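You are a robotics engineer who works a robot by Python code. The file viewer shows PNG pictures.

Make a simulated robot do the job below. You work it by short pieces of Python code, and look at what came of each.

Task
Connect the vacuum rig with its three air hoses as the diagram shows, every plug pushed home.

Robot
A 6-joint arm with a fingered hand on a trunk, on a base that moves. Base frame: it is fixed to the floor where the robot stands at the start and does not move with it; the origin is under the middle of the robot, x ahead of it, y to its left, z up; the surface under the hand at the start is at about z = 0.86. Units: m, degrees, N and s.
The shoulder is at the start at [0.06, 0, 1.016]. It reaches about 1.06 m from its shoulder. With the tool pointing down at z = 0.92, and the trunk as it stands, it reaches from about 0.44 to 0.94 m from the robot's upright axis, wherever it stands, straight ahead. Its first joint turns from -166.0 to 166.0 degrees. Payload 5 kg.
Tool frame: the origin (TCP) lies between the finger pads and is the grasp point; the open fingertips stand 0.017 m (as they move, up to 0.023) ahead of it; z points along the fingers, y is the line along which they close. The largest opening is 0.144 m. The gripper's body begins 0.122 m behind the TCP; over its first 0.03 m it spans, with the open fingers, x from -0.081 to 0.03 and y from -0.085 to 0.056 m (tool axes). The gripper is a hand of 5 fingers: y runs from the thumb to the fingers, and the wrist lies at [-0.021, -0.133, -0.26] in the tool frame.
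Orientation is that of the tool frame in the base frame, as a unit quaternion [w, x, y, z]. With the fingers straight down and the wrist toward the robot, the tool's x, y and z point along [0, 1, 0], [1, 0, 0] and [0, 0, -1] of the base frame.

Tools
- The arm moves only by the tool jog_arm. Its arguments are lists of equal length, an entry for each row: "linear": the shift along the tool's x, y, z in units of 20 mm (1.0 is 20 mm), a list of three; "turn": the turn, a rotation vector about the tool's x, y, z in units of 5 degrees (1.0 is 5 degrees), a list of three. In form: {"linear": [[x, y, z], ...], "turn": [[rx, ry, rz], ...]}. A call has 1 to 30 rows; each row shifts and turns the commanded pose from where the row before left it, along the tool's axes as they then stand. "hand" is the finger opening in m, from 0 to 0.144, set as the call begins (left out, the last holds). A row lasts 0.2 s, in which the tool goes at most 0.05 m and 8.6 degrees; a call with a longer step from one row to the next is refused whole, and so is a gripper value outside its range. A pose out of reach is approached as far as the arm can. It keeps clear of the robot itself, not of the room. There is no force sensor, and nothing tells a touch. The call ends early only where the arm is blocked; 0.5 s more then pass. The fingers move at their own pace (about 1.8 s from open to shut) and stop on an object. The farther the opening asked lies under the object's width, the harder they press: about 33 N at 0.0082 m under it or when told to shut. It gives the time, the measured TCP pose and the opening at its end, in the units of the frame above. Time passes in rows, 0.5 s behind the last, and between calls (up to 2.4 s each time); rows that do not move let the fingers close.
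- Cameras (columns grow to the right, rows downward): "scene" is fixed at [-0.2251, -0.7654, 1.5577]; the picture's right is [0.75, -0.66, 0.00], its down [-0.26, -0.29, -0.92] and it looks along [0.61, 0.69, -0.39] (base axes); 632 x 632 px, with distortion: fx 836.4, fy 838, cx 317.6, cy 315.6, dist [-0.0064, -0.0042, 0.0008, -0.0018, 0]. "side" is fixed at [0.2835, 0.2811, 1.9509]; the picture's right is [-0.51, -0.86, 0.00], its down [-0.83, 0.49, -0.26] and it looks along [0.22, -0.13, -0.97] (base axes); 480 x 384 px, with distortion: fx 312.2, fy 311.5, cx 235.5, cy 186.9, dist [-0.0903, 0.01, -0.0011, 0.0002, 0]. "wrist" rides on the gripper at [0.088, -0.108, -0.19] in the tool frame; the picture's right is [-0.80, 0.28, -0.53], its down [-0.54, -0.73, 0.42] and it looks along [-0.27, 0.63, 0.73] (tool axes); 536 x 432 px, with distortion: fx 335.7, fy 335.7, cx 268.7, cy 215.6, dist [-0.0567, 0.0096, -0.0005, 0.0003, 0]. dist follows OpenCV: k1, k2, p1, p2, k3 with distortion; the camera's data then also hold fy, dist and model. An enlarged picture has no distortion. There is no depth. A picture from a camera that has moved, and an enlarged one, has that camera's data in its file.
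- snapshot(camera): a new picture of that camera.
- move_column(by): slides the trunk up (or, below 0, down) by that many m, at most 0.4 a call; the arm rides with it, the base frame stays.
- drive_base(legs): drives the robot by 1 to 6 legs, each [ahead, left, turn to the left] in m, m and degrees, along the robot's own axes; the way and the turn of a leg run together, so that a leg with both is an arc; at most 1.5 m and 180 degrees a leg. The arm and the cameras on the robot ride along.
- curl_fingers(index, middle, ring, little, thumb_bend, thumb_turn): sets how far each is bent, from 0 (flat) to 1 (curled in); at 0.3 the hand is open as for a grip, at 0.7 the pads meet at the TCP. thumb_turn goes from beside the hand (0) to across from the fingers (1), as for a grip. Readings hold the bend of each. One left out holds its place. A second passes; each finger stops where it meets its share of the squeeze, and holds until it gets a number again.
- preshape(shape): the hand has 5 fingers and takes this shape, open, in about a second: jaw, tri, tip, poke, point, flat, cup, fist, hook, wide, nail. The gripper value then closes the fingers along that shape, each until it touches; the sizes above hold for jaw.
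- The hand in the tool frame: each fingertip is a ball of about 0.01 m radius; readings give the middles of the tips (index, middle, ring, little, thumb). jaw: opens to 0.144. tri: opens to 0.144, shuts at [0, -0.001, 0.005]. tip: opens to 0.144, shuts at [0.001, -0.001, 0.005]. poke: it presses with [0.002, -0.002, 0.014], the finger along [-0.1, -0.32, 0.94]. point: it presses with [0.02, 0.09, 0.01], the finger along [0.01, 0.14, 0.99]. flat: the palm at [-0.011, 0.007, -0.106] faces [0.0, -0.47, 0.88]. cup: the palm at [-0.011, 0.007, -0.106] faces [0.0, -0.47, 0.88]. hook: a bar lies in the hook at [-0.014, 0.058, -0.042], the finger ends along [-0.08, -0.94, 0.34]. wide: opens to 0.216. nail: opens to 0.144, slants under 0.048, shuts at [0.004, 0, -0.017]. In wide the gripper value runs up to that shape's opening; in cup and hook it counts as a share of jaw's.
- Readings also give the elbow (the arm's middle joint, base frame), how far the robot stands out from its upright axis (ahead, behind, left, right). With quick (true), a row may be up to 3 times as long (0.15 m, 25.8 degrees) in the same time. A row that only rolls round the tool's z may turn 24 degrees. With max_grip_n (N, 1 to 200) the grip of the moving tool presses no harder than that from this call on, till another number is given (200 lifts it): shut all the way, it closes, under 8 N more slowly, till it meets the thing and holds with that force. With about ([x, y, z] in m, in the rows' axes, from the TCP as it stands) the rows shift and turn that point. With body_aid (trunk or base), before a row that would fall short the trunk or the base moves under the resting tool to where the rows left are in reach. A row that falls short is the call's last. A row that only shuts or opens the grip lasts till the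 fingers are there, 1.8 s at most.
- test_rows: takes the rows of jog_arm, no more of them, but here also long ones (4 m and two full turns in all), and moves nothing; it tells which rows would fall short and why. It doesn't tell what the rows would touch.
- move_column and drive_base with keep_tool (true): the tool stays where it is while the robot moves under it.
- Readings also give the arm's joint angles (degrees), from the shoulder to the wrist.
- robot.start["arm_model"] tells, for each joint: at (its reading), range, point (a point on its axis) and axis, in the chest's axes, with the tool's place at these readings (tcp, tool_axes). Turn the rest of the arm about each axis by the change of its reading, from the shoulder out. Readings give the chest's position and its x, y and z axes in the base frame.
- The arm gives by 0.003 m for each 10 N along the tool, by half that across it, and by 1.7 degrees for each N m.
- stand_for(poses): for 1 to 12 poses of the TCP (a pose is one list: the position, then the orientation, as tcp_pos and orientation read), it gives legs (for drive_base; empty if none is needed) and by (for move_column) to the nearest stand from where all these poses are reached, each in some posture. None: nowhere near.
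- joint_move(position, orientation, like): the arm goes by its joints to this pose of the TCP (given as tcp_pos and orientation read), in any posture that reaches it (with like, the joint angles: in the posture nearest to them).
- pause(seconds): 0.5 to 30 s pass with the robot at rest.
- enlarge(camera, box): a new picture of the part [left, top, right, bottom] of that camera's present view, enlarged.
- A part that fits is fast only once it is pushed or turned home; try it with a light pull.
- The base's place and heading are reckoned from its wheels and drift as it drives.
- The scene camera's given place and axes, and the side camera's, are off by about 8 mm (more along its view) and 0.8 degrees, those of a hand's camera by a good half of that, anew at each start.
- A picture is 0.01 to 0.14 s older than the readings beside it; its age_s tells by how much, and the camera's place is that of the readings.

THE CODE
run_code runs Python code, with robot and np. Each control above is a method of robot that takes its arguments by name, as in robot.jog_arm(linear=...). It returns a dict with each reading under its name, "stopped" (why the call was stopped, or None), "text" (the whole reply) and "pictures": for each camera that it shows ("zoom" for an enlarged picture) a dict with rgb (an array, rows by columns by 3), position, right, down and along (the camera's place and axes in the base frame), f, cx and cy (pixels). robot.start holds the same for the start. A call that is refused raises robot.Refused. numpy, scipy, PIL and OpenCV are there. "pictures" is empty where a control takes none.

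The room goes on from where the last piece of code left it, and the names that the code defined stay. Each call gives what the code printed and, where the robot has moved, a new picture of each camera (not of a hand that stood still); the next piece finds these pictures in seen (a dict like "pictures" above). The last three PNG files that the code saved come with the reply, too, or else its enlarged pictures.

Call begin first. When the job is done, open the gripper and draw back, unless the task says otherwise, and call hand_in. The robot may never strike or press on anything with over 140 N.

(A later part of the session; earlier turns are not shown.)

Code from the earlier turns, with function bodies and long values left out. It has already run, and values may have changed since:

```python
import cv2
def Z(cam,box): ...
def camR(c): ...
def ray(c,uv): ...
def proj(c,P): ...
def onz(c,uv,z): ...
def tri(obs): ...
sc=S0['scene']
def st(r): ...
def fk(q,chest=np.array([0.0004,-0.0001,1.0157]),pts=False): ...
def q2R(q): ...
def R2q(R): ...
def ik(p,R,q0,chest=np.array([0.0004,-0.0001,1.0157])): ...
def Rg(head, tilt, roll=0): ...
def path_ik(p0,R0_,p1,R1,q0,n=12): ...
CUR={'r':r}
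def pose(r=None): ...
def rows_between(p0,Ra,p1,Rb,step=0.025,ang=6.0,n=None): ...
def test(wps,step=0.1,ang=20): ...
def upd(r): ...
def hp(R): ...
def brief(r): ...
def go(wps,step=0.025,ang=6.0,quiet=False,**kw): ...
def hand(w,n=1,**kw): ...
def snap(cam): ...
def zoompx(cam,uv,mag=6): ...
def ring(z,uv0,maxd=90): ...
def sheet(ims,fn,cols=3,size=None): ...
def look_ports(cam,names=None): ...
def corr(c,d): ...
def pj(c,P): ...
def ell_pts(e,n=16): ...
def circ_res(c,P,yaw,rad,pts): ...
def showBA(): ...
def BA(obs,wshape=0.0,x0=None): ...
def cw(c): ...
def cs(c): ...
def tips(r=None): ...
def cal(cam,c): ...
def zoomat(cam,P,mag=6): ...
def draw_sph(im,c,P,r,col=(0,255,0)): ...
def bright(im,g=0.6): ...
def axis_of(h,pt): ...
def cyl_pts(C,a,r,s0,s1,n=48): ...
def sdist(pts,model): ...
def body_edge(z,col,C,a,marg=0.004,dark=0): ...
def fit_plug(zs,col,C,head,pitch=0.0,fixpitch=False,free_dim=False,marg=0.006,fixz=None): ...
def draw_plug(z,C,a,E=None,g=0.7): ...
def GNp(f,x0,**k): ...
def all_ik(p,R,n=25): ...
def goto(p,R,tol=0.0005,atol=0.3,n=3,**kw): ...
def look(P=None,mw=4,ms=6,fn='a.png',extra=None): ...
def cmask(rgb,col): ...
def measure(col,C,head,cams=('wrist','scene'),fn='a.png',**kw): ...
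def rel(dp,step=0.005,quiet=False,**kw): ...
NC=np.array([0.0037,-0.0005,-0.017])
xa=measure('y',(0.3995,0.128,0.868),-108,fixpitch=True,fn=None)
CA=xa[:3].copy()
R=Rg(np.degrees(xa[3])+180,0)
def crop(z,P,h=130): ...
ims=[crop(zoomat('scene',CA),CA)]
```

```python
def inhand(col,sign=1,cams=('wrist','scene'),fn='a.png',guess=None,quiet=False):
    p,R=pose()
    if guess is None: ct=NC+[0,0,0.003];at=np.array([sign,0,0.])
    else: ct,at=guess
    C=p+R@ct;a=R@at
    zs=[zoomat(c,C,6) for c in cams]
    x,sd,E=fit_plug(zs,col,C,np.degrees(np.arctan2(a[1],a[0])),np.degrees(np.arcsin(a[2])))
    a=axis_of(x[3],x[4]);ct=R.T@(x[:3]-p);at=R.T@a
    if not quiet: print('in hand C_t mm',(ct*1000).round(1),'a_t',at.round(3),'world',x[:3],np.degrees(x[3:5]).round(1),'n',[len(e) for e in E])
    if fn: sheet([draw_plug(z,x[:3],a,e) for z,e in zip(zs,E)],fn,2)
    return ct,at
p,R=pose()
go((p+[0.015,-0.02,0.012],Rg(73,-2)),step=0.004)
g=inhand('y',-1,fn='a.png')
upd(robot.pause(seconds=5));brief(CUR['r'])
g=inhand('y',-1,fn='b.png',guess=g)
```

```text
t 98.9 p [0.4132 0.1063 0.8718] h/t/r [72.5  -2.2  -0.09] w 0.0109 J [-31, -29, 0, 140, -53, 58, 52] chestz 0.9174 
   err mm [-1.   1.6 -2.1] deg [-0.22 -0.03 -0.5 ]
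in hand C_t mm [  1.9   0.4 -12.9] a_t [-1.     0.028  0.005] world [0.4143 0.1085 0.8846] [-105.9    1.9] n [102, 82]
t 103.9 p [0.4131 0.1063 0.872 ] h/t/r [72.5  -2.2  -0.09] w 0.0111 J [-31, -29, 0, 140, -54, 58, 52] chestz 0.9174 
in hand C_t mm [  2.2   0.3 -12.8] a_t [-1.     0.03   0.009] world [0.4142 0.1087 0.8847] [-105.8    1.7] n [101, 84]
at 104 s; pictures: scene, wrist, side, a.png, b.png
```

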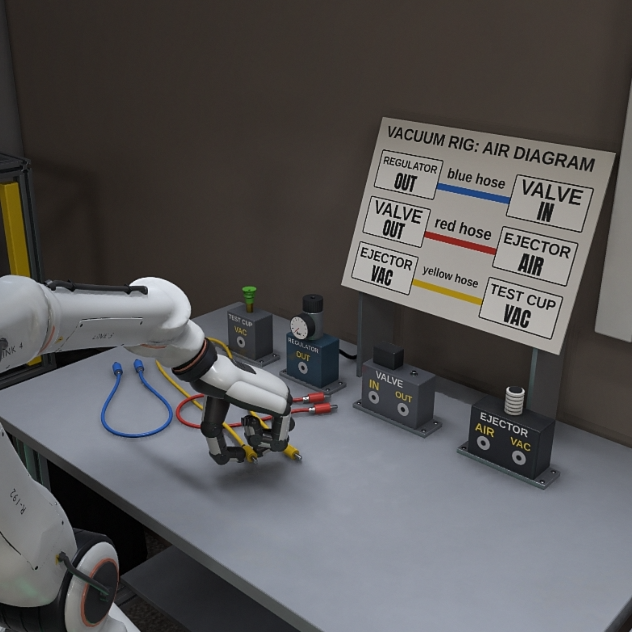

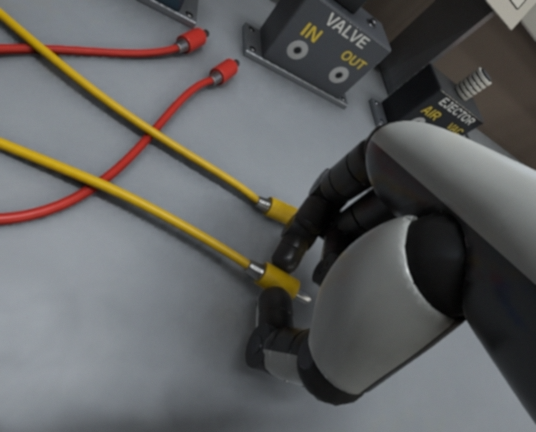

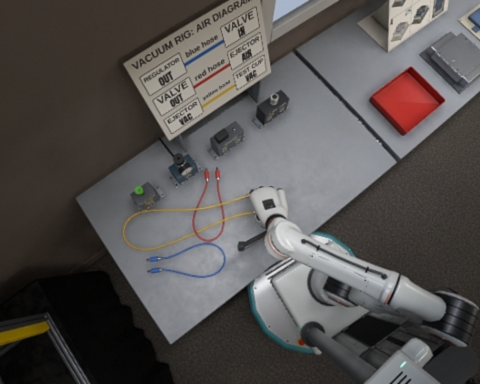

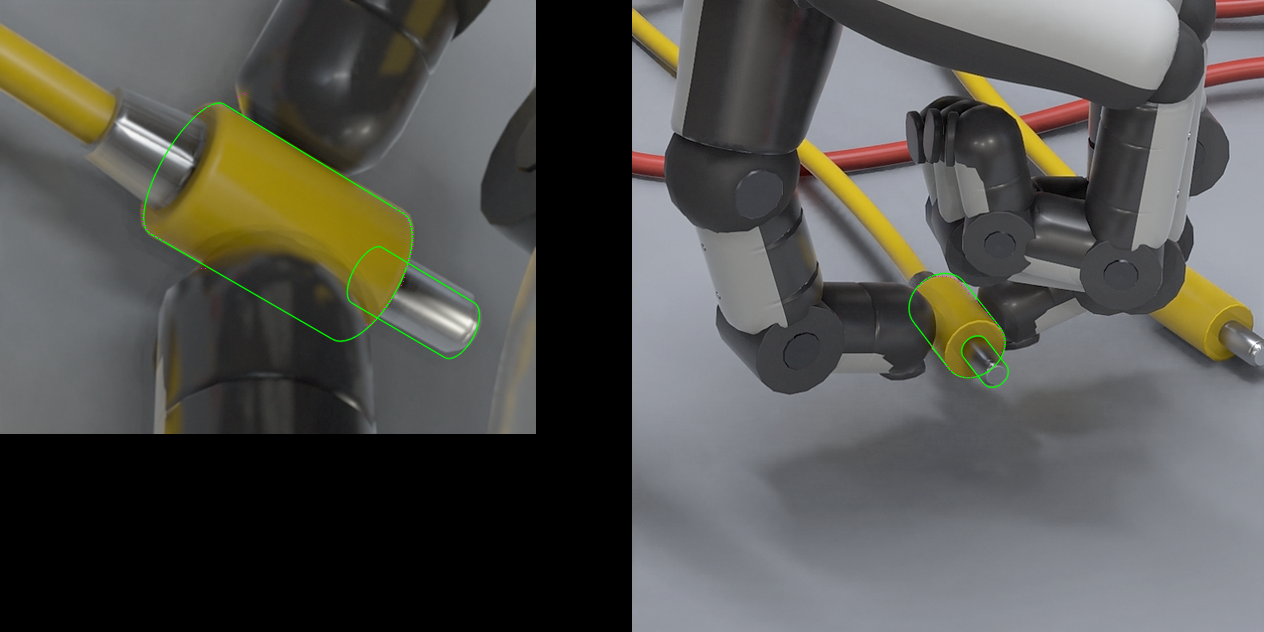

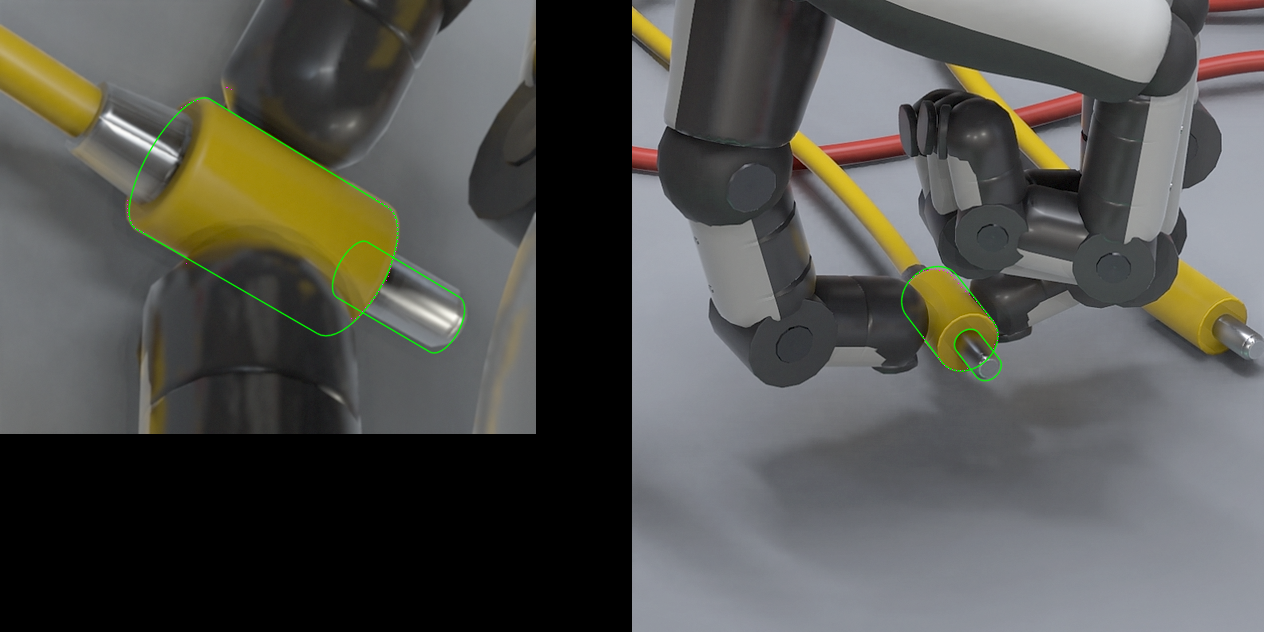

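```python
W=[((0.44,0.04,0.892),Rg(85,0)),((0.48,-0.05,0.892),Rg(110,0)),((0.53,-0.11,0.885),Rg(140,0))]
print(test(W+[((0.53,-0.11,0.854),Rg(140,0)),((0.53,-0.11,0.93),Rg(140,0)),((0.53,-0.11,0.93),Rg(60,0)),((0.53,-0.11,0.93),Rg(-45,0)),((0.53,-0.11,0.854),Rg(-45,0)),((0.67,-0.172,0.88),Rg(7,0))],step=0.03,ang=8))
go(W[0],step=0.008,ang=3)
print(CUR['r']['fingertips'])
```

```text
Traceback (most recent call last):
  File "code33", line 3, in <module>
    print(test(W+[((0.53,-0.11,0.854),Rg(140,0)),((0.53,-0.11,0.93),Rg(140,0)),((0.53,-0.11,0.93),Rg(60,0)),((0.53,-0.11,0.93),Rg(-45,0)),((0.53,-0.11,0.854),Rg(-45,0)),((0.67,-0.172,0.88),Rg(7,0))],step=0.03,ang=8))
          ~~~~^^^^^^^^^^^^^^^^^^^^^^^^^^^^^^^^^^^^^^^^^^^^^^^^^^^^^^^^^^^^^^^^^^^^^^^^^^^^^^^^^^^^^^^^^^^^^^^^^^^^^^^^^^^^^^^^^^^^^^^^^^^^^^^^^^^^^^^^^^^^^^^^^^^^^^^^^^^^^^^^^^^^^^^^^^^^^^^^^^^^^^^^^^^^^^^^^^^^^^^^^
  File "code7", line 17, in test
    return robot.test_rows(linear=L,turn=T)['text']
           ~~~~~~~~~~~~~~~^^^^^^^^^^^^^^^^^
Refused: linear must be a list of 1 to 30 entries
at 104 s; pictures: none, as the robot has not moved
```

```python
print(test(W+[((0.53,-0.11,0.854),Rg(140,0)),((0.53,-0.11,0.93),Rg(140,0)),((0.53,-0.11,0.93),Rg(60,0)),((0.53,-0.11,0.93),Rg(-45,0)),((0.53,-0.11,0.854),Rg(-45,0)),((0.67,-0.172,0.88),Rg(7,0))],step=0.1,ang=20))
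go(W[0],step=0.008,ang=3)
print(CUR['r']['fingertips'])
```

```text
would fall short: row 1, 2, 3, 4, 5, 6, 7, 8, 9, 10, 11, 12, 13 (row 1: the arm would meet the robot's body; short by 0.073 m and 12.0 degrees; another posture of the arm reaches the last pose; with body_aid the robot looks for a place from which the rows are in reach)
fingertips at the last pose, as now bent (base frame): [[0.678, -0.188, 0.897], [0.658, -0.17, 0.956], [0.635, -0.17, 0.967], [0.618, -0.17, 0.975], [0.671, -0.155, 0.898]]
t 104.4 p [0.4143 0.1023 0.8724] h/t/r [72.92 -2.2  -0.08] w 0.0111 J [-30, -29, 0, 140, -53, 58, 51] chestz 0.9174 
   err mm [-25.7  62.3 -19.6] deg [ -2.18   0.34 -12.08]
[[0.0057, 0.015, -0.0159], [-0.0121, -0.0056, -0.0746], [-0.0351, -0.0079, -0.0861], [-0.0517, -0.0101, -0.094], [0.003, -0.0181, -0.0175]]
at 104 s; pictures: scene, wrist, side
```

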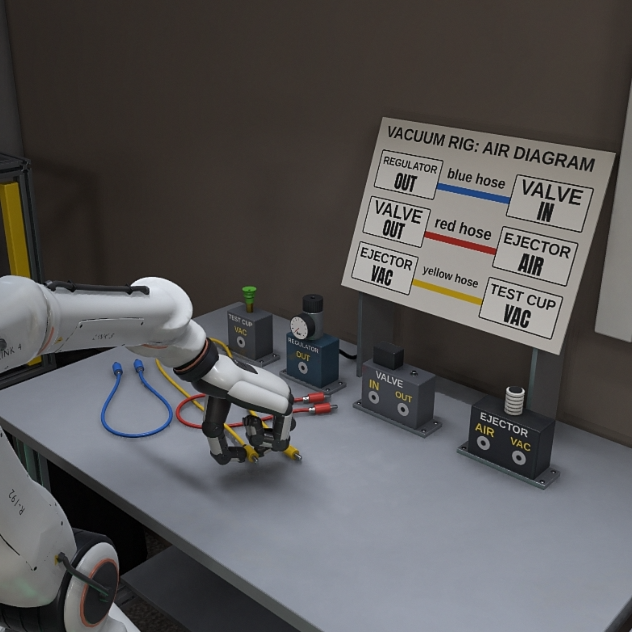

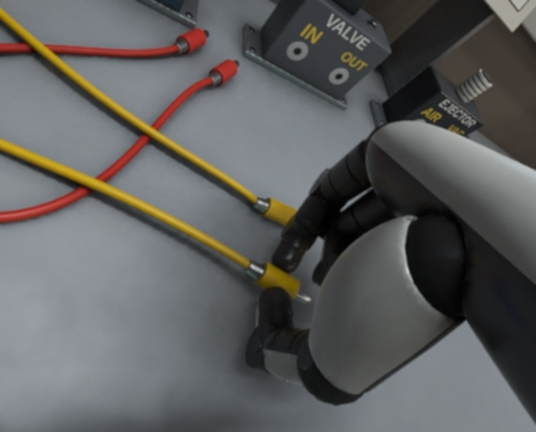

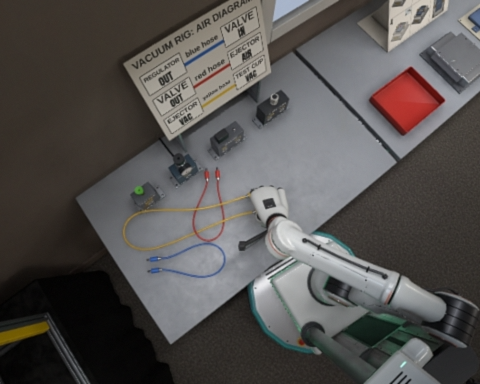

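```python
def sgo(wps,**kw):
    if isinstance(wps,tuple): wps=[wps]
    t=test(wps,step=0.06,ang=15)
    if not t.startswith('every'):
        print('NOT MOVED:',t);raise SystemExit if False else RuntimeError('unreachable')
    return go(wps,**kw)
W=[((0.43,0.10,0.893),Rg(74,-8)),((0.48,0.05,0.895),Rg(82,-8)),((0.52,-0.03,0.893),Rg(100,-6))]
print(test(W+[((0.56,-0.11,0.854),Rg(135,0)),((0.56,-0.11,0.93),Rg(135,0)),((0.56,-0.11,0.93),Rg(60,0)),((0.56,-0.11,0.93),Rg(-45,0)),((0.56,-0.11,0.854),Rg(-45,0)),((0.67,-0.172,0.88),Rg(7,0))],step=0.1,ang=20))
sgo(W,step=0.008,ang=3)
print(CUR['r']['fingertips'])
```

```text
every row is in reach
fingertips at the last pose, as now bent (base frame): [[0.676, -0.186, 0.896], [0.657, -0.168, 0.955], [0.634, -0.168, 0.966], [0.617, -0.168, 0.974], [0.67, -0.153, 0.897]]
t 110.0 p [ 0.5197 -0.031   0.8921] h/t/r [100.15  -5.69   0.02] w 0.0116 J [8, -17, 0, 128, 3, 38, -38] chestz 0.9174 
   err mm [-0.3 -1.  -0.9] deg [0.3  0.07 0.15]
[[0.0057, 0.015, -0.0159], [-0.0121, -0.0056, -0.0746], [-0.0351, -0.0079, -0.0861], [-0.0517, -0.0101, -0.094], [0.0042, -0.0179, -0.0183]]
at 110 s; pictures: scene, wrist, side
```

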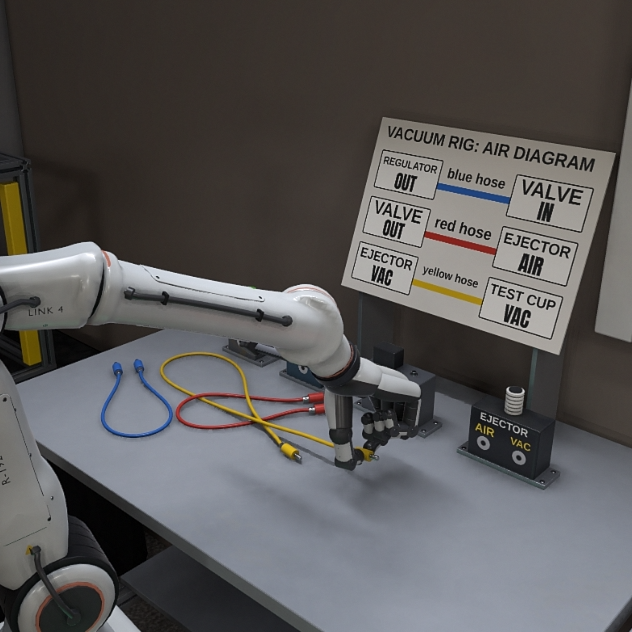

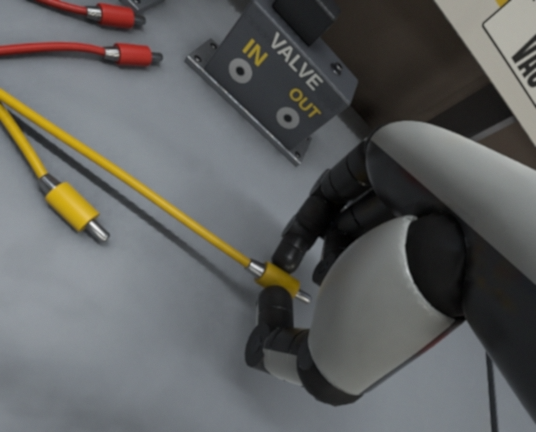

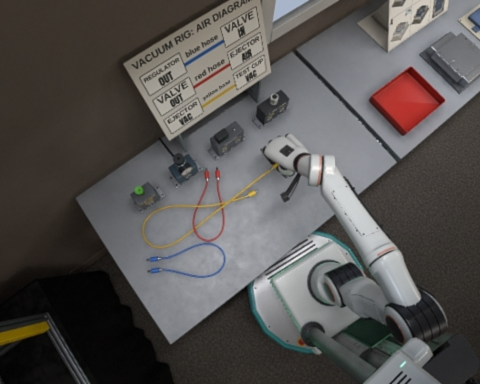

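```python
for x,y,h in [(0.42,-0.16,100),(0.42,-0.2,105),(0.40,-0.2,100),(0.44,-0.2,105),(0.42,-0.22,115)]:
    Wp=[((0.50,-0.12,0.895),Rg(100,0)),((0.48,-0.18,0.895),Rg(h,0)),((x,y,0.89),Rg(h,0)),((x,y,0.855),Rg(h,0)),((x,y,0.90),Rg(h,0))]
    print(x,y,h,test(Wp,step=0.05,ang=10).split('\n')[0][:160])
z=Z('side',[110,130,290,290])
```

```text
0.42 -0.16 100 every row is in reach
0.42 -0.2 105 every row is in reach
0.4 -0.2 100 every row is in reach
0.44 -0.2 105 every row is in reach
0.42 -0.22 115 every row is in reach
at 110 s; pictures: scene, wrist, side, 319_zoom.png
```

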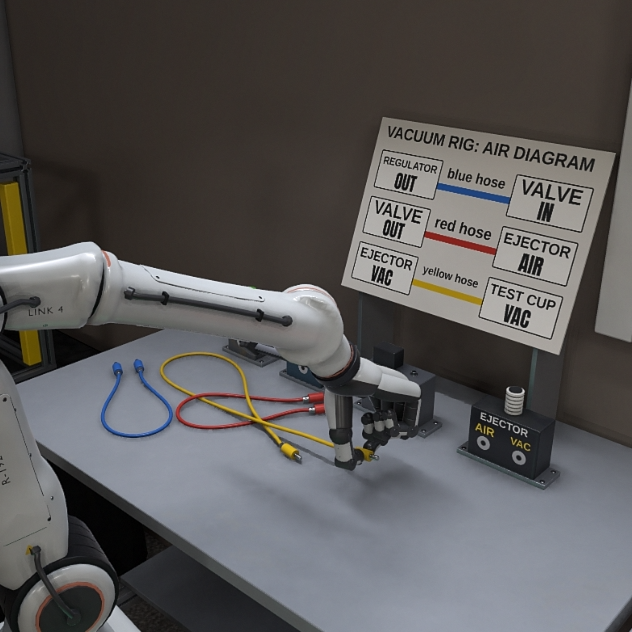

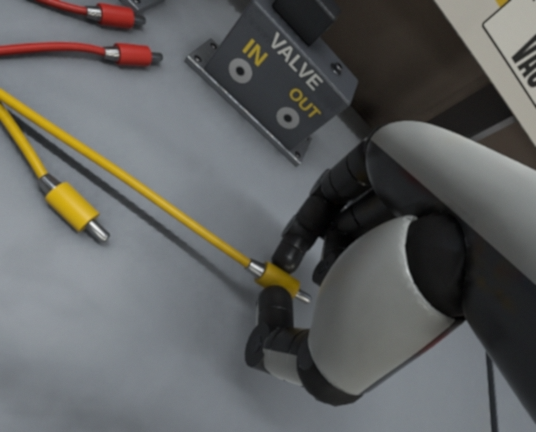

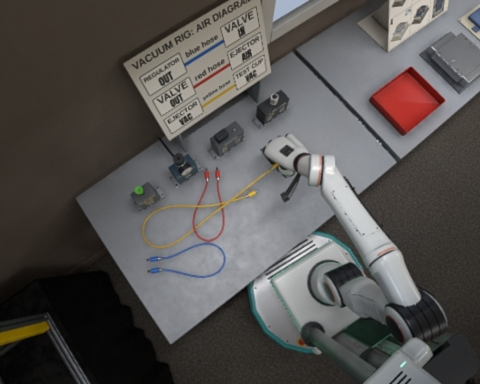

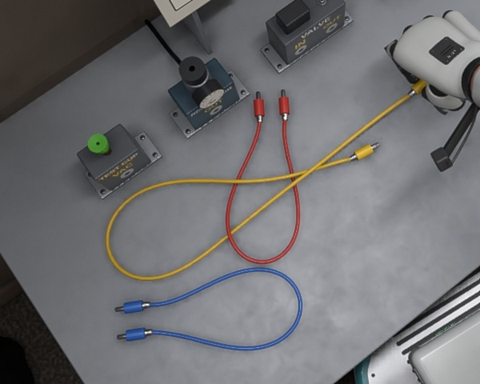

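```python
opts=[]
for x,y,h,t in [(0.42,-0.16,95,0),(0.42,-0.18,100,5),(0.42,-0.2,100,8),(0.42,-0.2,105,10)]:
    Wp=[((0.51,-0.09,0.95),Rg(100,0)),((0.47,-0.15,0.95),Rg(h,t)),((x,y,0.945),Rg(h,t)),((x,y,0.89),Rg(h,0))]
    tt=test(Wp,step=0.05,ang=10).split('\n')[0][:160];print(x,y,h,tt)
    if tt.startswith('every'):opts.append(Wp)
if opts:
    sgo(opts[0],step=0.008,ang=3)
    z=Z('side',[110,130,310,290])
```

```text
0.42 -0.16 95 would fall short: row 6 (row 6: the arm would meet the robot's body; short by 0.004 m and 0.0 degrees; another posture of the arm reaches the last pose; with bo
0.42 -0.18 100 every row is in reach
0.42 -0.2 100 every row is in reach
0.42 -0.2 105 every row is in reach
t 118.1 p [ 0.4206 -0.1785  0.8917] h/t/r [100.07  -0.     0.  ] w 0.0106 J [44, -18, 0, 130, 22, 60, -90] chestz 0.9174 
   err mm [0.6 1.5 1.7] deg [0.   0.   0.07]
at 118 s; pictures: scene, wrist, side, 328_zoom.png
```

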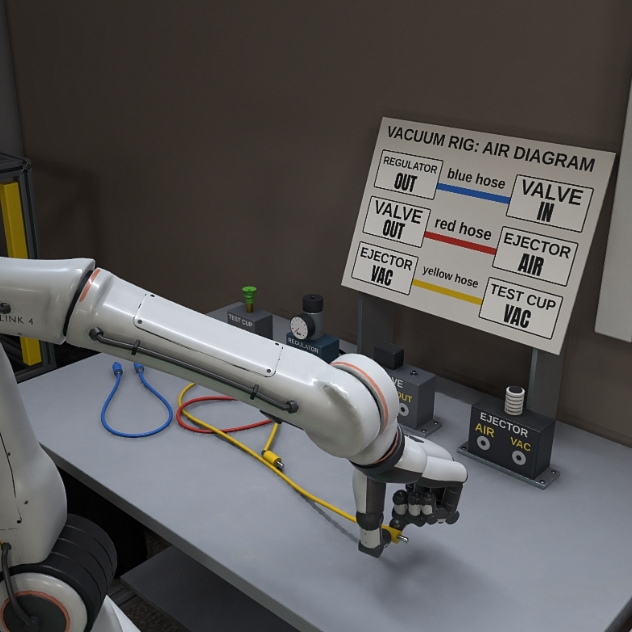

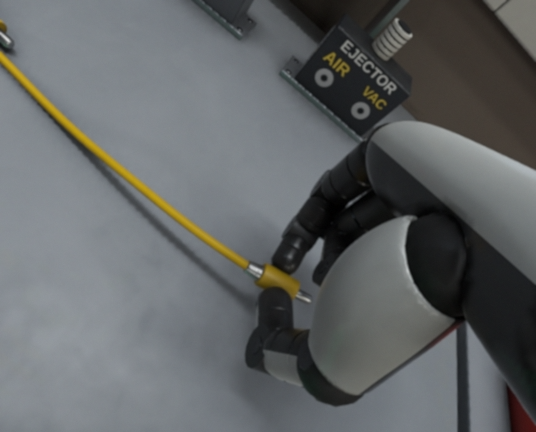

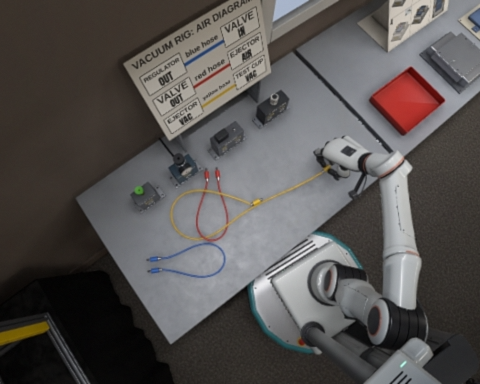

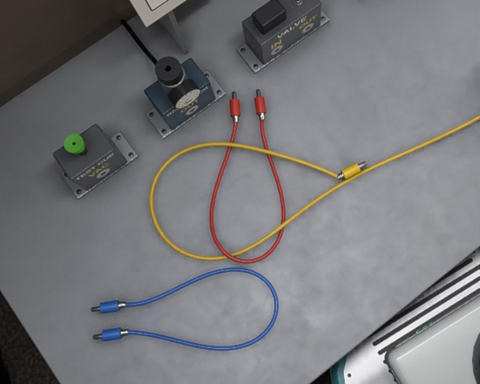

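```python
sgo(((0.425,-0.18,0.858),Rg(105,0)),step=0.006)
g=inhand('y',-1,fn=None,guess=g)
for F in (5,8,12,16,22):
    hand(0.0,n=4,max_grip_n=F)
    g2=inhand('y',-1,fn='a.png',guess=g)
    if CUR['r']['gripper_width']<0.007: print('slipped at',F);break
    g=g2
```

```text
t 119.7 p [ 0.4247 -0.1804  0.857 ] h/t/r [104.86  -0.16   0.02] w 0.0106 J [44, -14, 0, 131, 26, 59, -99] chestz 0.9174 
   err mm [-0.3 -0.4 -1. ] deg [-0.16 -0.02 -0.14]
in hand C_t mm [  2.4  -2.  -12.6] a_t [-0.999  0.036  0.008] world [ 0.4222 -0.1785  0.8696] [-73.1  -0.3] n [181, 91]
t 120.6 p [ 0.4246 -0.1805  0.8572] h/t/r [104.86  -0.16   0.02] w 0.011 J [44, -14, 0, 131, 26, 59, -99] chestz 0.9174 
   tips [0.0051, 0.0141, -0.0161] [0.0034, -0.0177, -0.0169] [0.74, 0.99, 1.0, 1.0, 0.52, 1.0]
in hand C_t mm [  2.5  -1.9 -13. ] a_t [-0.997  0.073  0.007] world [ 0.4221 -0.1786  0.8702] [-70.9  -0.3] n [170, 88]
t 121.5 p [ 0.4246 -0.1805  0.8572] h/t/r [104.86  -0.16   0.02] w 0.0091 J [44, -14, 0, 131, 26, 59, -99] chestz 0.9174 
   tips [0.0051, 0.0141, -0.0161] [0.003, -0.017, -0.0175] [0.74, 1.0, 1.0, 1.0, 0.52, 1.0]
in hand C_t mm [  2.6  -2.1 -12.6] a_t [-0.997  0.074  0.007] world [ 0.4219 -0.1785  0.8698] [-70.9  -0.3] n [168, 87]
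t 122.4 p [ 0.4246 -0.1805  0.8572] h/t/r [104.86  -0.16   0.02] w 0.0083 J [44, -14, 0, 131, 26, 59, -99] chestz 0.9174 
   tips [0.0045, 0.0146, -0.0154] [0.003, -0.017, -0.0175] [0.74, 1.0, 1.0, 1.0, 0.53, 1.0]
in hand C_t mm [  2.3  -2.  -12.4] a_t [-0.998  0.065 -0.004] world [ 0.4221 -0.1787  0.8696] [-71.4   0.4] n [169, 85]
t 123.3 p [ 0.4246 -0.1805  0.8572] h/t/r [104.86  -0.16   0.02] w 0.0082 J [44, -14, 0, 131, 26, 59, -99] chestz 0.9174 
   tips [0.0045, 0.0146, -0.0154] [0.0019, -0.0162, -0.0166] [0.74, 1.0, 1.0, 1.0, 0.53, 1.0]
in hand C_t mm [  2.2  -1.7 -12.3] a_t [-0.997  0.073 -0.   ] world [ 0.4224 -0.1788  0.8695] [-71.    0.2] n [160, 85]
t 124.2 p [ 0.4246 -0.1805  0.8572] h/t/r [104.86  -0.16   0.02] w 0.0075 J [44, -14, 0, 131, 26, 59, -99] chestz 0.9174 
   tips [0.0038, 0.0126, -0.0159] [0.0025, -0.0163, -0.018] [0.74, 1.0, 1.0, 1.0, 0.53, 1.0]
in hand C_t mm [  2.2  -1.7 -12.4] a_t [-0.997  0.072 -0.002] world [ 0.4224 -0.1787  0.8696] [-71.    0.3] n [159, 84]
at 124 s; pictures: scene, wrist, side, a.png
```

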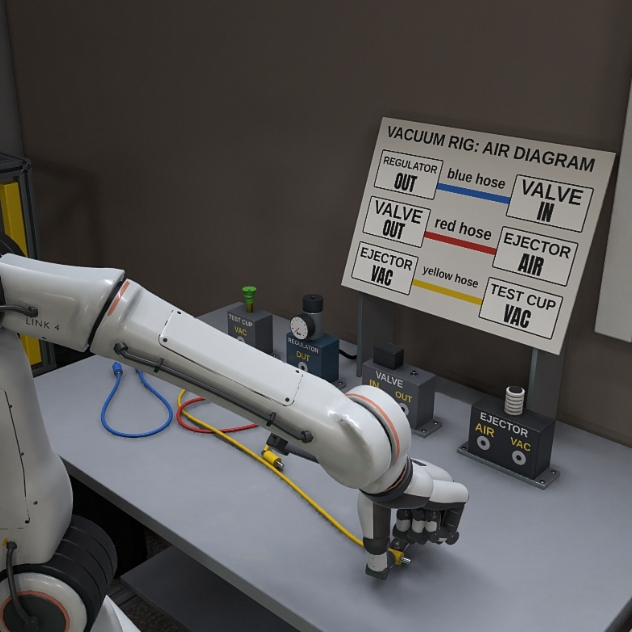

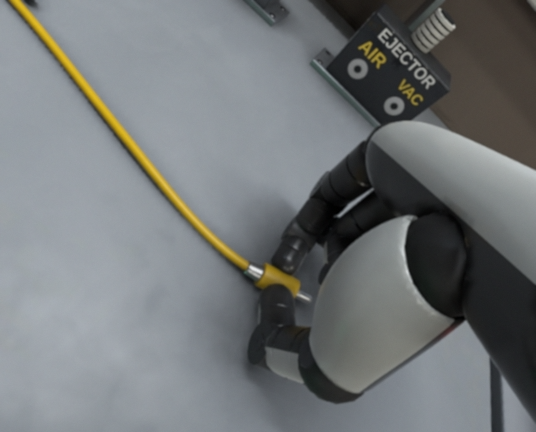

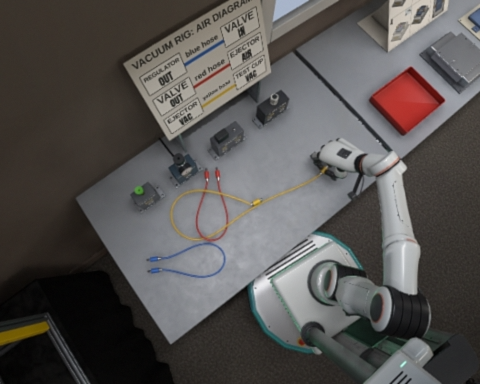

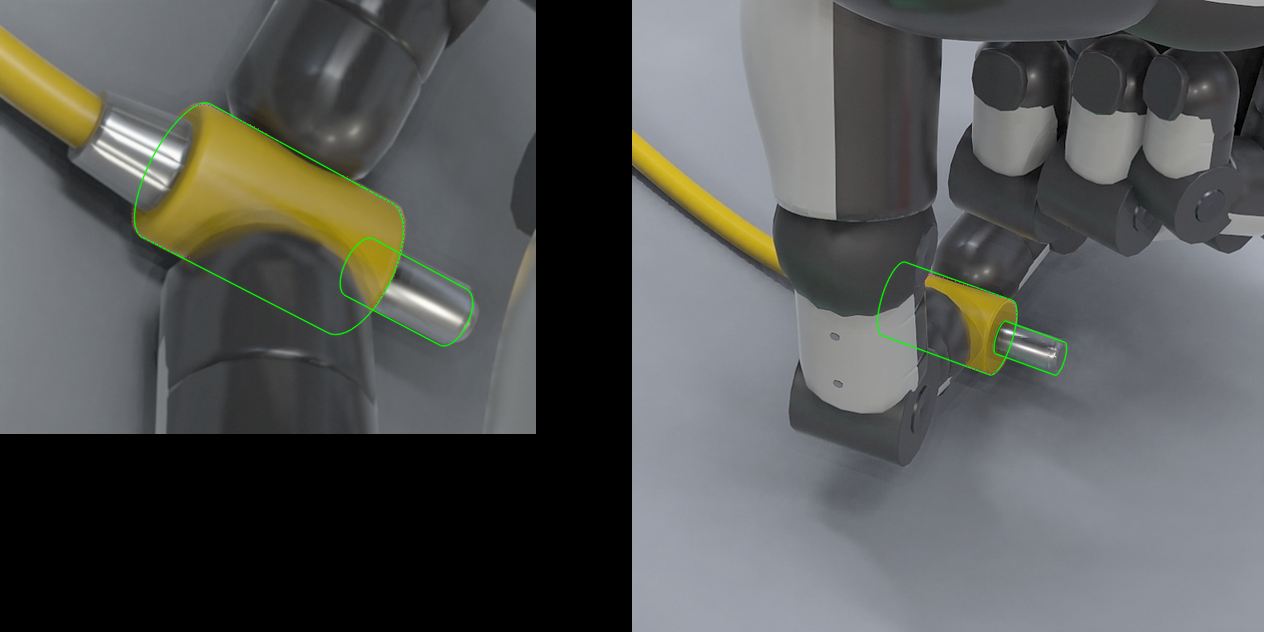

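```python
rel([0,0,-0.0015])
hand(0.03,n=2,max_grip_n=3)
rel([0,0,0.03],step=0.008)
sgo([((0.48,-0.13,0.94),Rg(95,0)),((0.50,0.05,0.94),Rg(80,-5))])
z=Z('side',[150,130,350,290])
P=onz(cs(sc),(272,459),0.868);print(P)
xb=measure('y',P,-95,fixpitch=False,fn='a.png')
```

```text
t 124.7 p [ 0.4247 -0.1811  0.8547] h/t/r [104.86  -0.16   0.02] w 0.0076 J [44, -14, 0, 131, 26, 59, -99] chestz 0.9174 
   moved mm [ 0.1 -0.6 -2.5] asked [ 0.   0.  -1.5] rot [0. 0. 0.] tips_t [0.0038, 0.0126, -0.0159] [0.0025, -0.0163, -0.018]
t 126.5 p [ 0.4246 -0.181   0.8545] h/t/r [104.86  -0.16   0.02] w 0.0299 J [44, -14, 0, 131, 26, 58, -99] chestz 0.9174 
   tips [0.0029, 0.0255, -0.0162] [0.0014, -0.0265, -0.0165] [0.71, 0.93, 0.95, 0.96, 0.48, 1.0]
t 127.8 p [ 0.4246 -0.1808  0.8855] h/t/r [104.86  -0.23   0.11] w 0.0299 J [44, -16, 0, 128, 23, 63, -96] chestz 0.9174 
   moved mm [ 0.   0.2 31. ] asked [ 0.  0. 30.] rot [-0.09  0.07 -0.  ] tips_t [0.0029, 0.0255, -0.0162] [0.0027, -0.0255, -0.0171]
t 130.6 p [0.4996 0.0494 0.9426] h/t/r [79.85 -4.95 -0.2 ] w 0.0299 J [-14, -21, 0, 125, -39, 54, 21] chestz 0.9174 
   err mm [-0.4 -0.6  2.6] deg [ 0.02 -0.2  -0.15]
[0.4466 0.0956 0.868 ]
y C [0.4424 0.0986 0.8672] head,pitch [-78.1 -18.6] n [271, 134]
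at 131 s; pictures: scene, wrist, side, a.png
```

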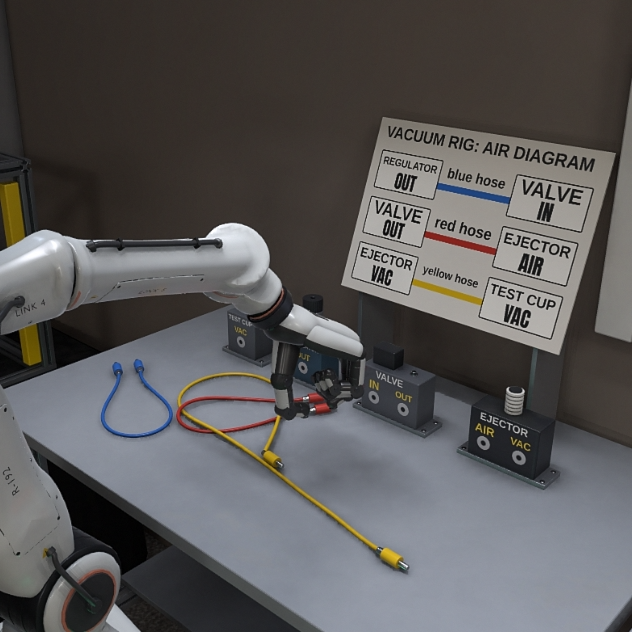

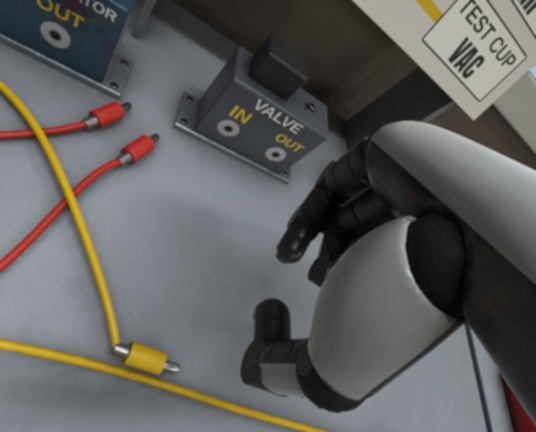

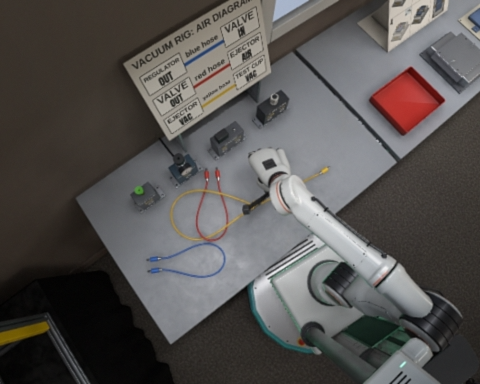

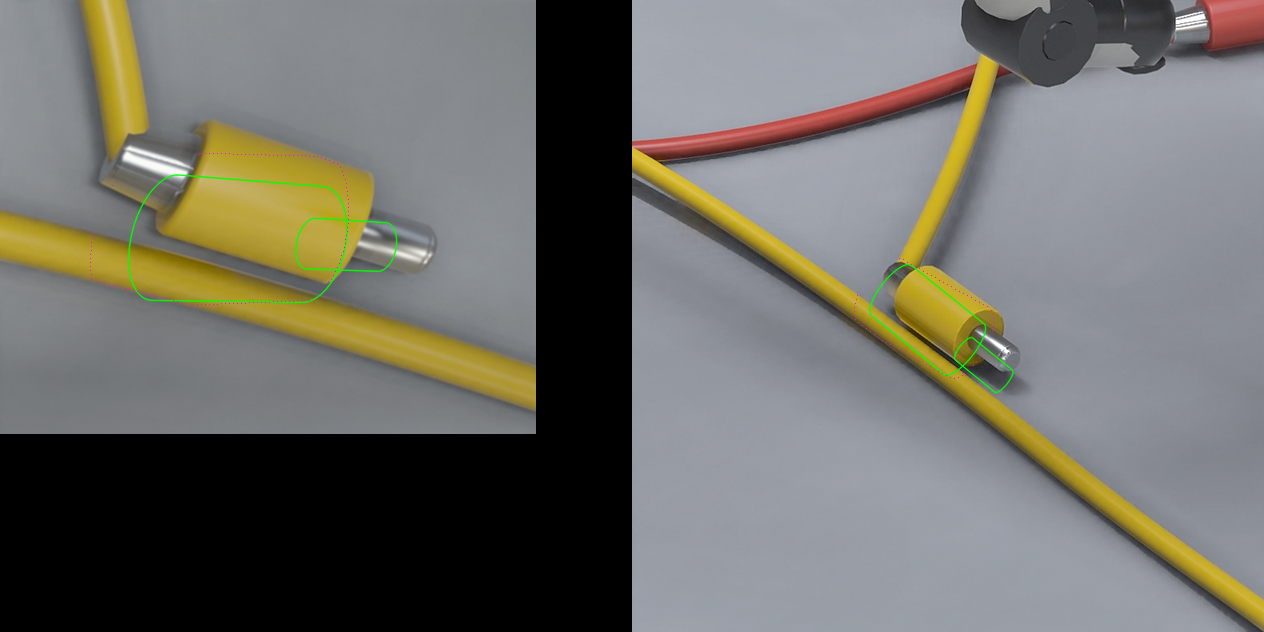

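```python
zs=[zoomat('wrist',P,5),zoomat('scene',P,6)]
Pb,e=tri([(zs[0],(265,203)),(zs[1],(316,313))]);print(Pb,e)
pin,e=tri([(zs[0],(430,249)),(zs[1],(378,358))]);print(pin,e,np.degrees(np.arctan2(*(pin-Pb)[1::-1])))
upd(robot.preshape(shape='tip'));hand(0.09,n=2,max_grip_n=20)
R=Rg(88,-12);ti=np.array(CUR['r']['fingertips'][0]);d=R[:,1]
G=Pb-0.024*d;G[2]=0.8795
sgo([(G+[0,0,0.035]-R@ti,R)])
goto(G+[0,0,0.006]-R@ti,R,n=1,step=0.008);goto(G-R@ti,R,n=1);print(tips()[[0,4]],G)
rel(0.026*d,step=0.006);print(tips()[0])
zs=look(tips()[0],3,6)
```

```text
[0.4478 0.097  0.8676] [0. 0.]
[0.4471 0.0704 0.868 ] [0.0006 0.0006] -91.54975372579361
t 133.2 p [0.4994 0.0492 0.9423] h/t/r [79.85 -4.71 -0.09] w 0.0914 J [-13, -21, 0, 125, -39, 53, 20] chestz 0.9174 
   tips [-0.0002, 0.0547, 0.0059] [0.0005, -0.057, 0.0042] [0.45, 0.93, 0.95, 0.96, 0.45, 0.99]
NOT MOVED: would fall short: row 2, 3 (row 2: the arm would meet the robot's body; short by 0.036 m and 3.0 degrees; the last pose is in reach with the trunk moved by -0.3 m; with body_aid the robot looks for a place from which the rows are in reach)
fingertips at the last pose, as now bent (base frame): [[0.424, 0.099, 0.914], [0.364, 0.103, 0.988], [0.359, 0.084, 1.003], [0.356, 0.071, 1.016], [0.312, 0.103, 0.916]]
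Traceback (most recent call last):
  File "code40", line 8, in <module>
    sgo([(G+[0,0,0.035]-R@ti,R)])
    ~~~^^^^^^^^^^^^^^^^^^^^^^^^^^
  File "code35", line 6, in sgo
    print('NOT MOVED:',t);raise SystemExit if False else RuntimeError('unreachable')
                          ^^^^^^^^^^^^^^^^^^^^^^^^^^^^^^^^^^^^^^^^^^^^^^^^^^^^^^^^^^
RuntimeError: unreachable
at 133 s; pictures: scene, wrist, side, 374_zoom.png, 376_zoom.png
```

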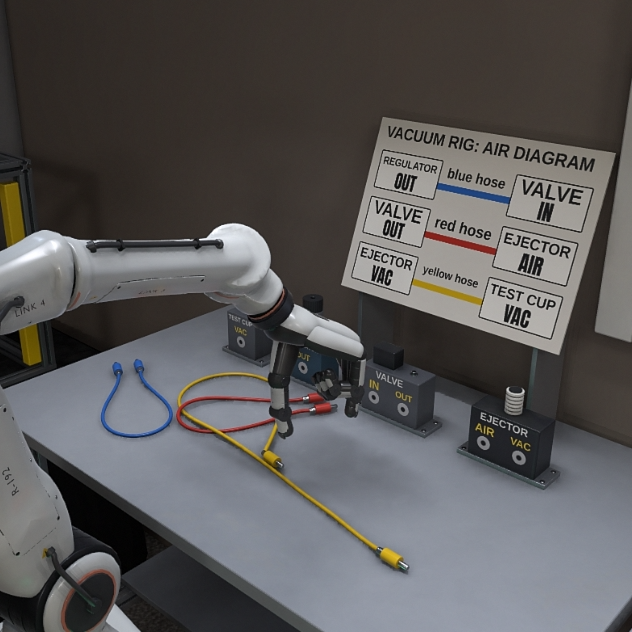

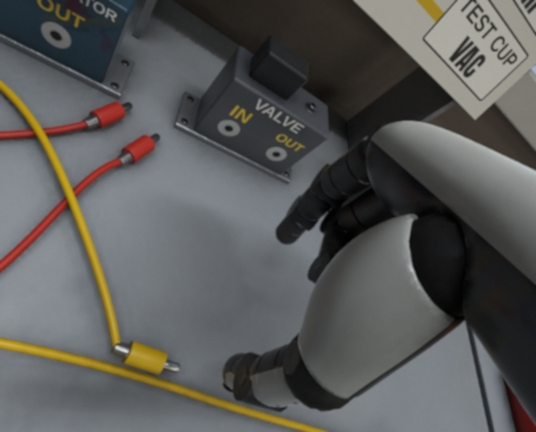

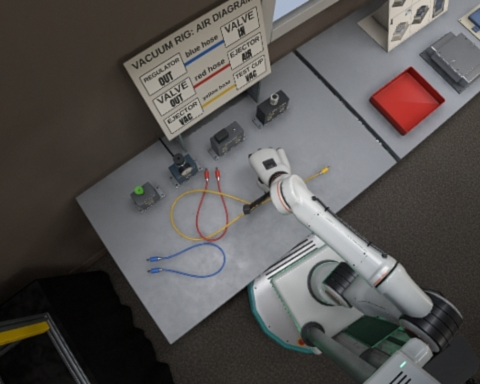

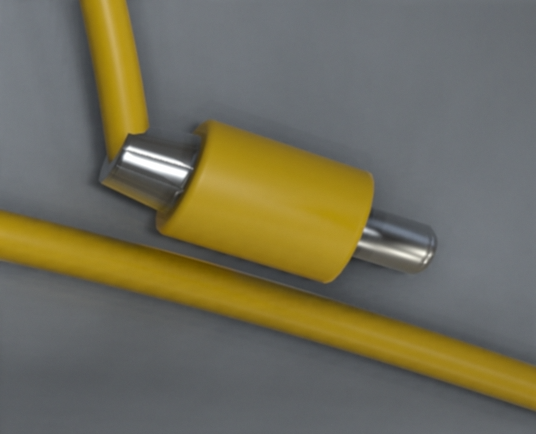

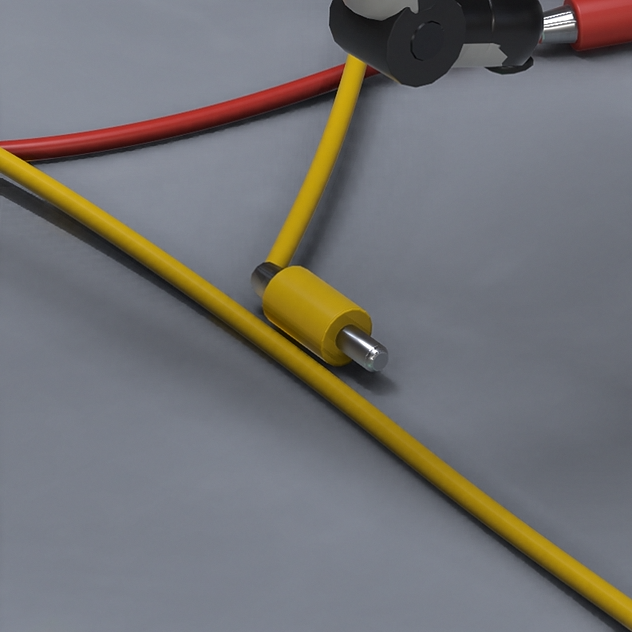

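```python
R=Rg(88,-12);ti=np.array(CUR['r']['fingertips'][4]);d=R[:,1]
G=Pb-0.025*d;G[2]=0.8805
sgo([(G+[0,0,0.035]-R@ti,R)])
goto(G+[0,0,0.006]-R@ti,R,n=1,step=0.008);goto(G-R@ti,R,n=1);print(tips()[[0,4]],G)
rel(0.028*d,step=0.006);print(tips()[4])
zs=look(tips()[4],3,6)
```

```text
t 134.3 p [0.4804 0.0984 0.9196] h/t/r [ 88.21 -12.5   -0.03] w 0.0914 J [-26, -20, 0, 127, -50, 56, 26] chestz 0.9174 
   err mm [ 0.6  2.1 -0.1] deg [-0.5  -0.02  0.21]
t 135.9 p [0.4788 0.097  0.8903] h/t/r [ 88.05 -11.86  -0.04] w 0.0914 J [-25, -19, 0, 131, -50, 51, 31] chestz 0.9174 
   err mm [-1.   0.7 -0.4] deg [ 0.14 -0.04  0.05] iters 0
t 137.0 p [0.4801 0.0958 0.8854] h/t/r [ 87.48 -11.77  -0.02] w 0.0914 J [-25, -19, 0, 131, -51, 51, 32] chestz 0.9174 
   err mm [ 0.3 -0.5  0.7] deg [ 0.23 -0.02 -0.52] iters 0
[[0.5347 0.092  0.8797]
 [0.4231 0.0979 0.8812]] [0.4228 0.0979 0.8805]
t 138.5 p [0.5078 0.0952 0.8846] h/t/r [ 87.68 -11.87   0.41] w 0.0908 J [-23, -14, 0, 128, -50, 49, 30] chestz 0.9174 
   moved mm [27.7 -0.6 -0.8] asked [28. -1.  0.] rot [-0.08  0.43  0.2 ] tips_t [-0.0002, 0.0547, 0.0059] [-0.0003, -0.0554, 0.0042]
[0.4524 0.0963 0.8809]
at 139 s; pictures: scene, wrist, side, a.png
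```

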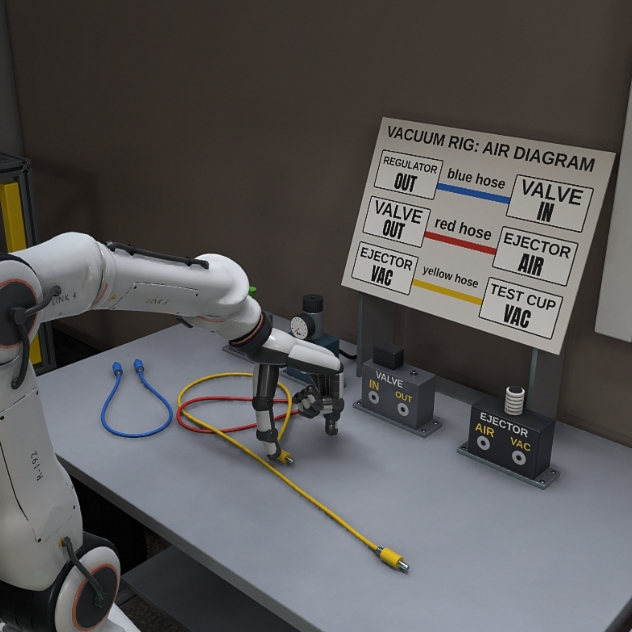

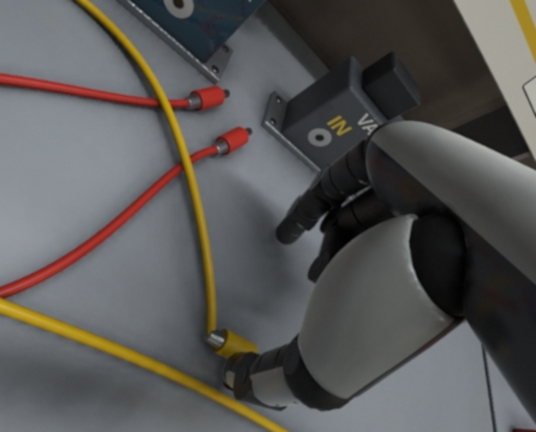

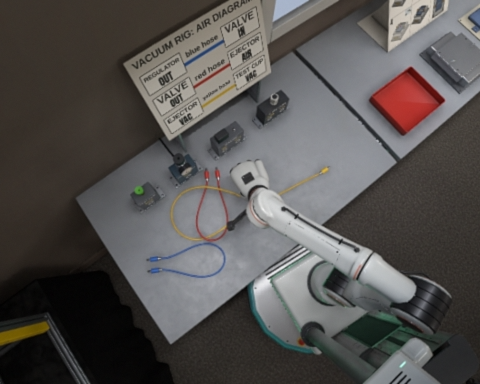

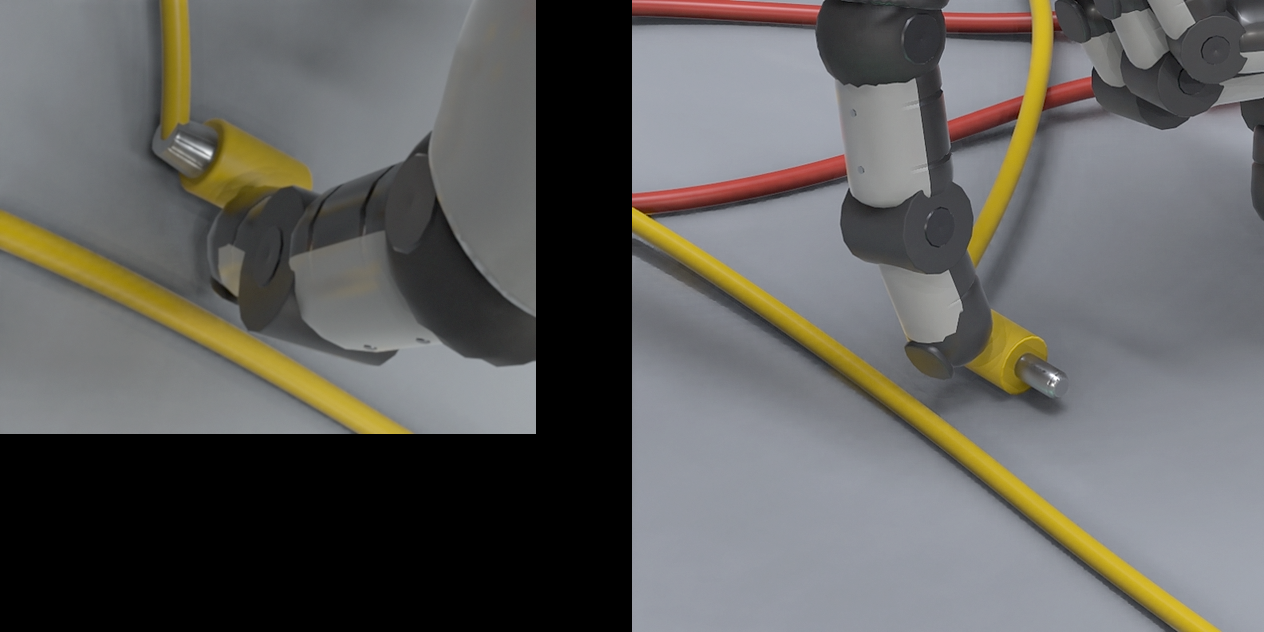

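```python
rel([-0.002,-0.001,-0.005],step=0.003)
rel([0.02,-0.002,0],step=0.005)
zs=look(tips()[4],3,6,fn='b.png')
rel([0.02,-0.002,0],step=0.005);print(tips()[4])
zs=look(tips()[4],3,6)
```

```text
t 139.2 p [0.5042 0.0932 0.8802] h/t/r [ 87.69 -11.86   0.25] w 0.0909 J [-23, -15, 0, 128, -50, 48, 31] chestz 0.9174 
   moved mm [-3.6 -2.  -4.4] asked [-2. -1. -5.] rot [-0.   -0.16  0.02] tips_t [-0.0002, 0.0547, 0.0059] [-0.0003, -0.0554, 0.0042]
t 140.7 p [0.5244 0.0912 0.8794] h/t/r [ 87.69 -11.86   0.25] w 0.0913 J [-21, -12, 0, 126, -49, 47, 30] chestz 0.9174 
   moved mm [20.2 -2.  -0.8] asked [20. -2.  0.] rot [0. 0. 0.] tips_t [-0.0002, 0.0547, 0.0059] [0.0003, -0.057, 0.0043]
t 142.0 p [0.5441 0.0905 0.8802] h/t/r [ 87.76 -11.86   0.42] w 0.0913 J [-20, -9, 0, 123, -48, 46, 29] chestz 0.9174 
   moved mm [19.7 -0.7  0.8] asked [20. -2.  0.] rot [0.01 0.17 0.07] tips_t [-0.0002, 0.0547, 0.0059] [0.0003, -0.057, 0.0043]
[0.4871 0.0921 0.8763]
at 142 s; pictures: scene, wrist, side, b.png, a.png
```

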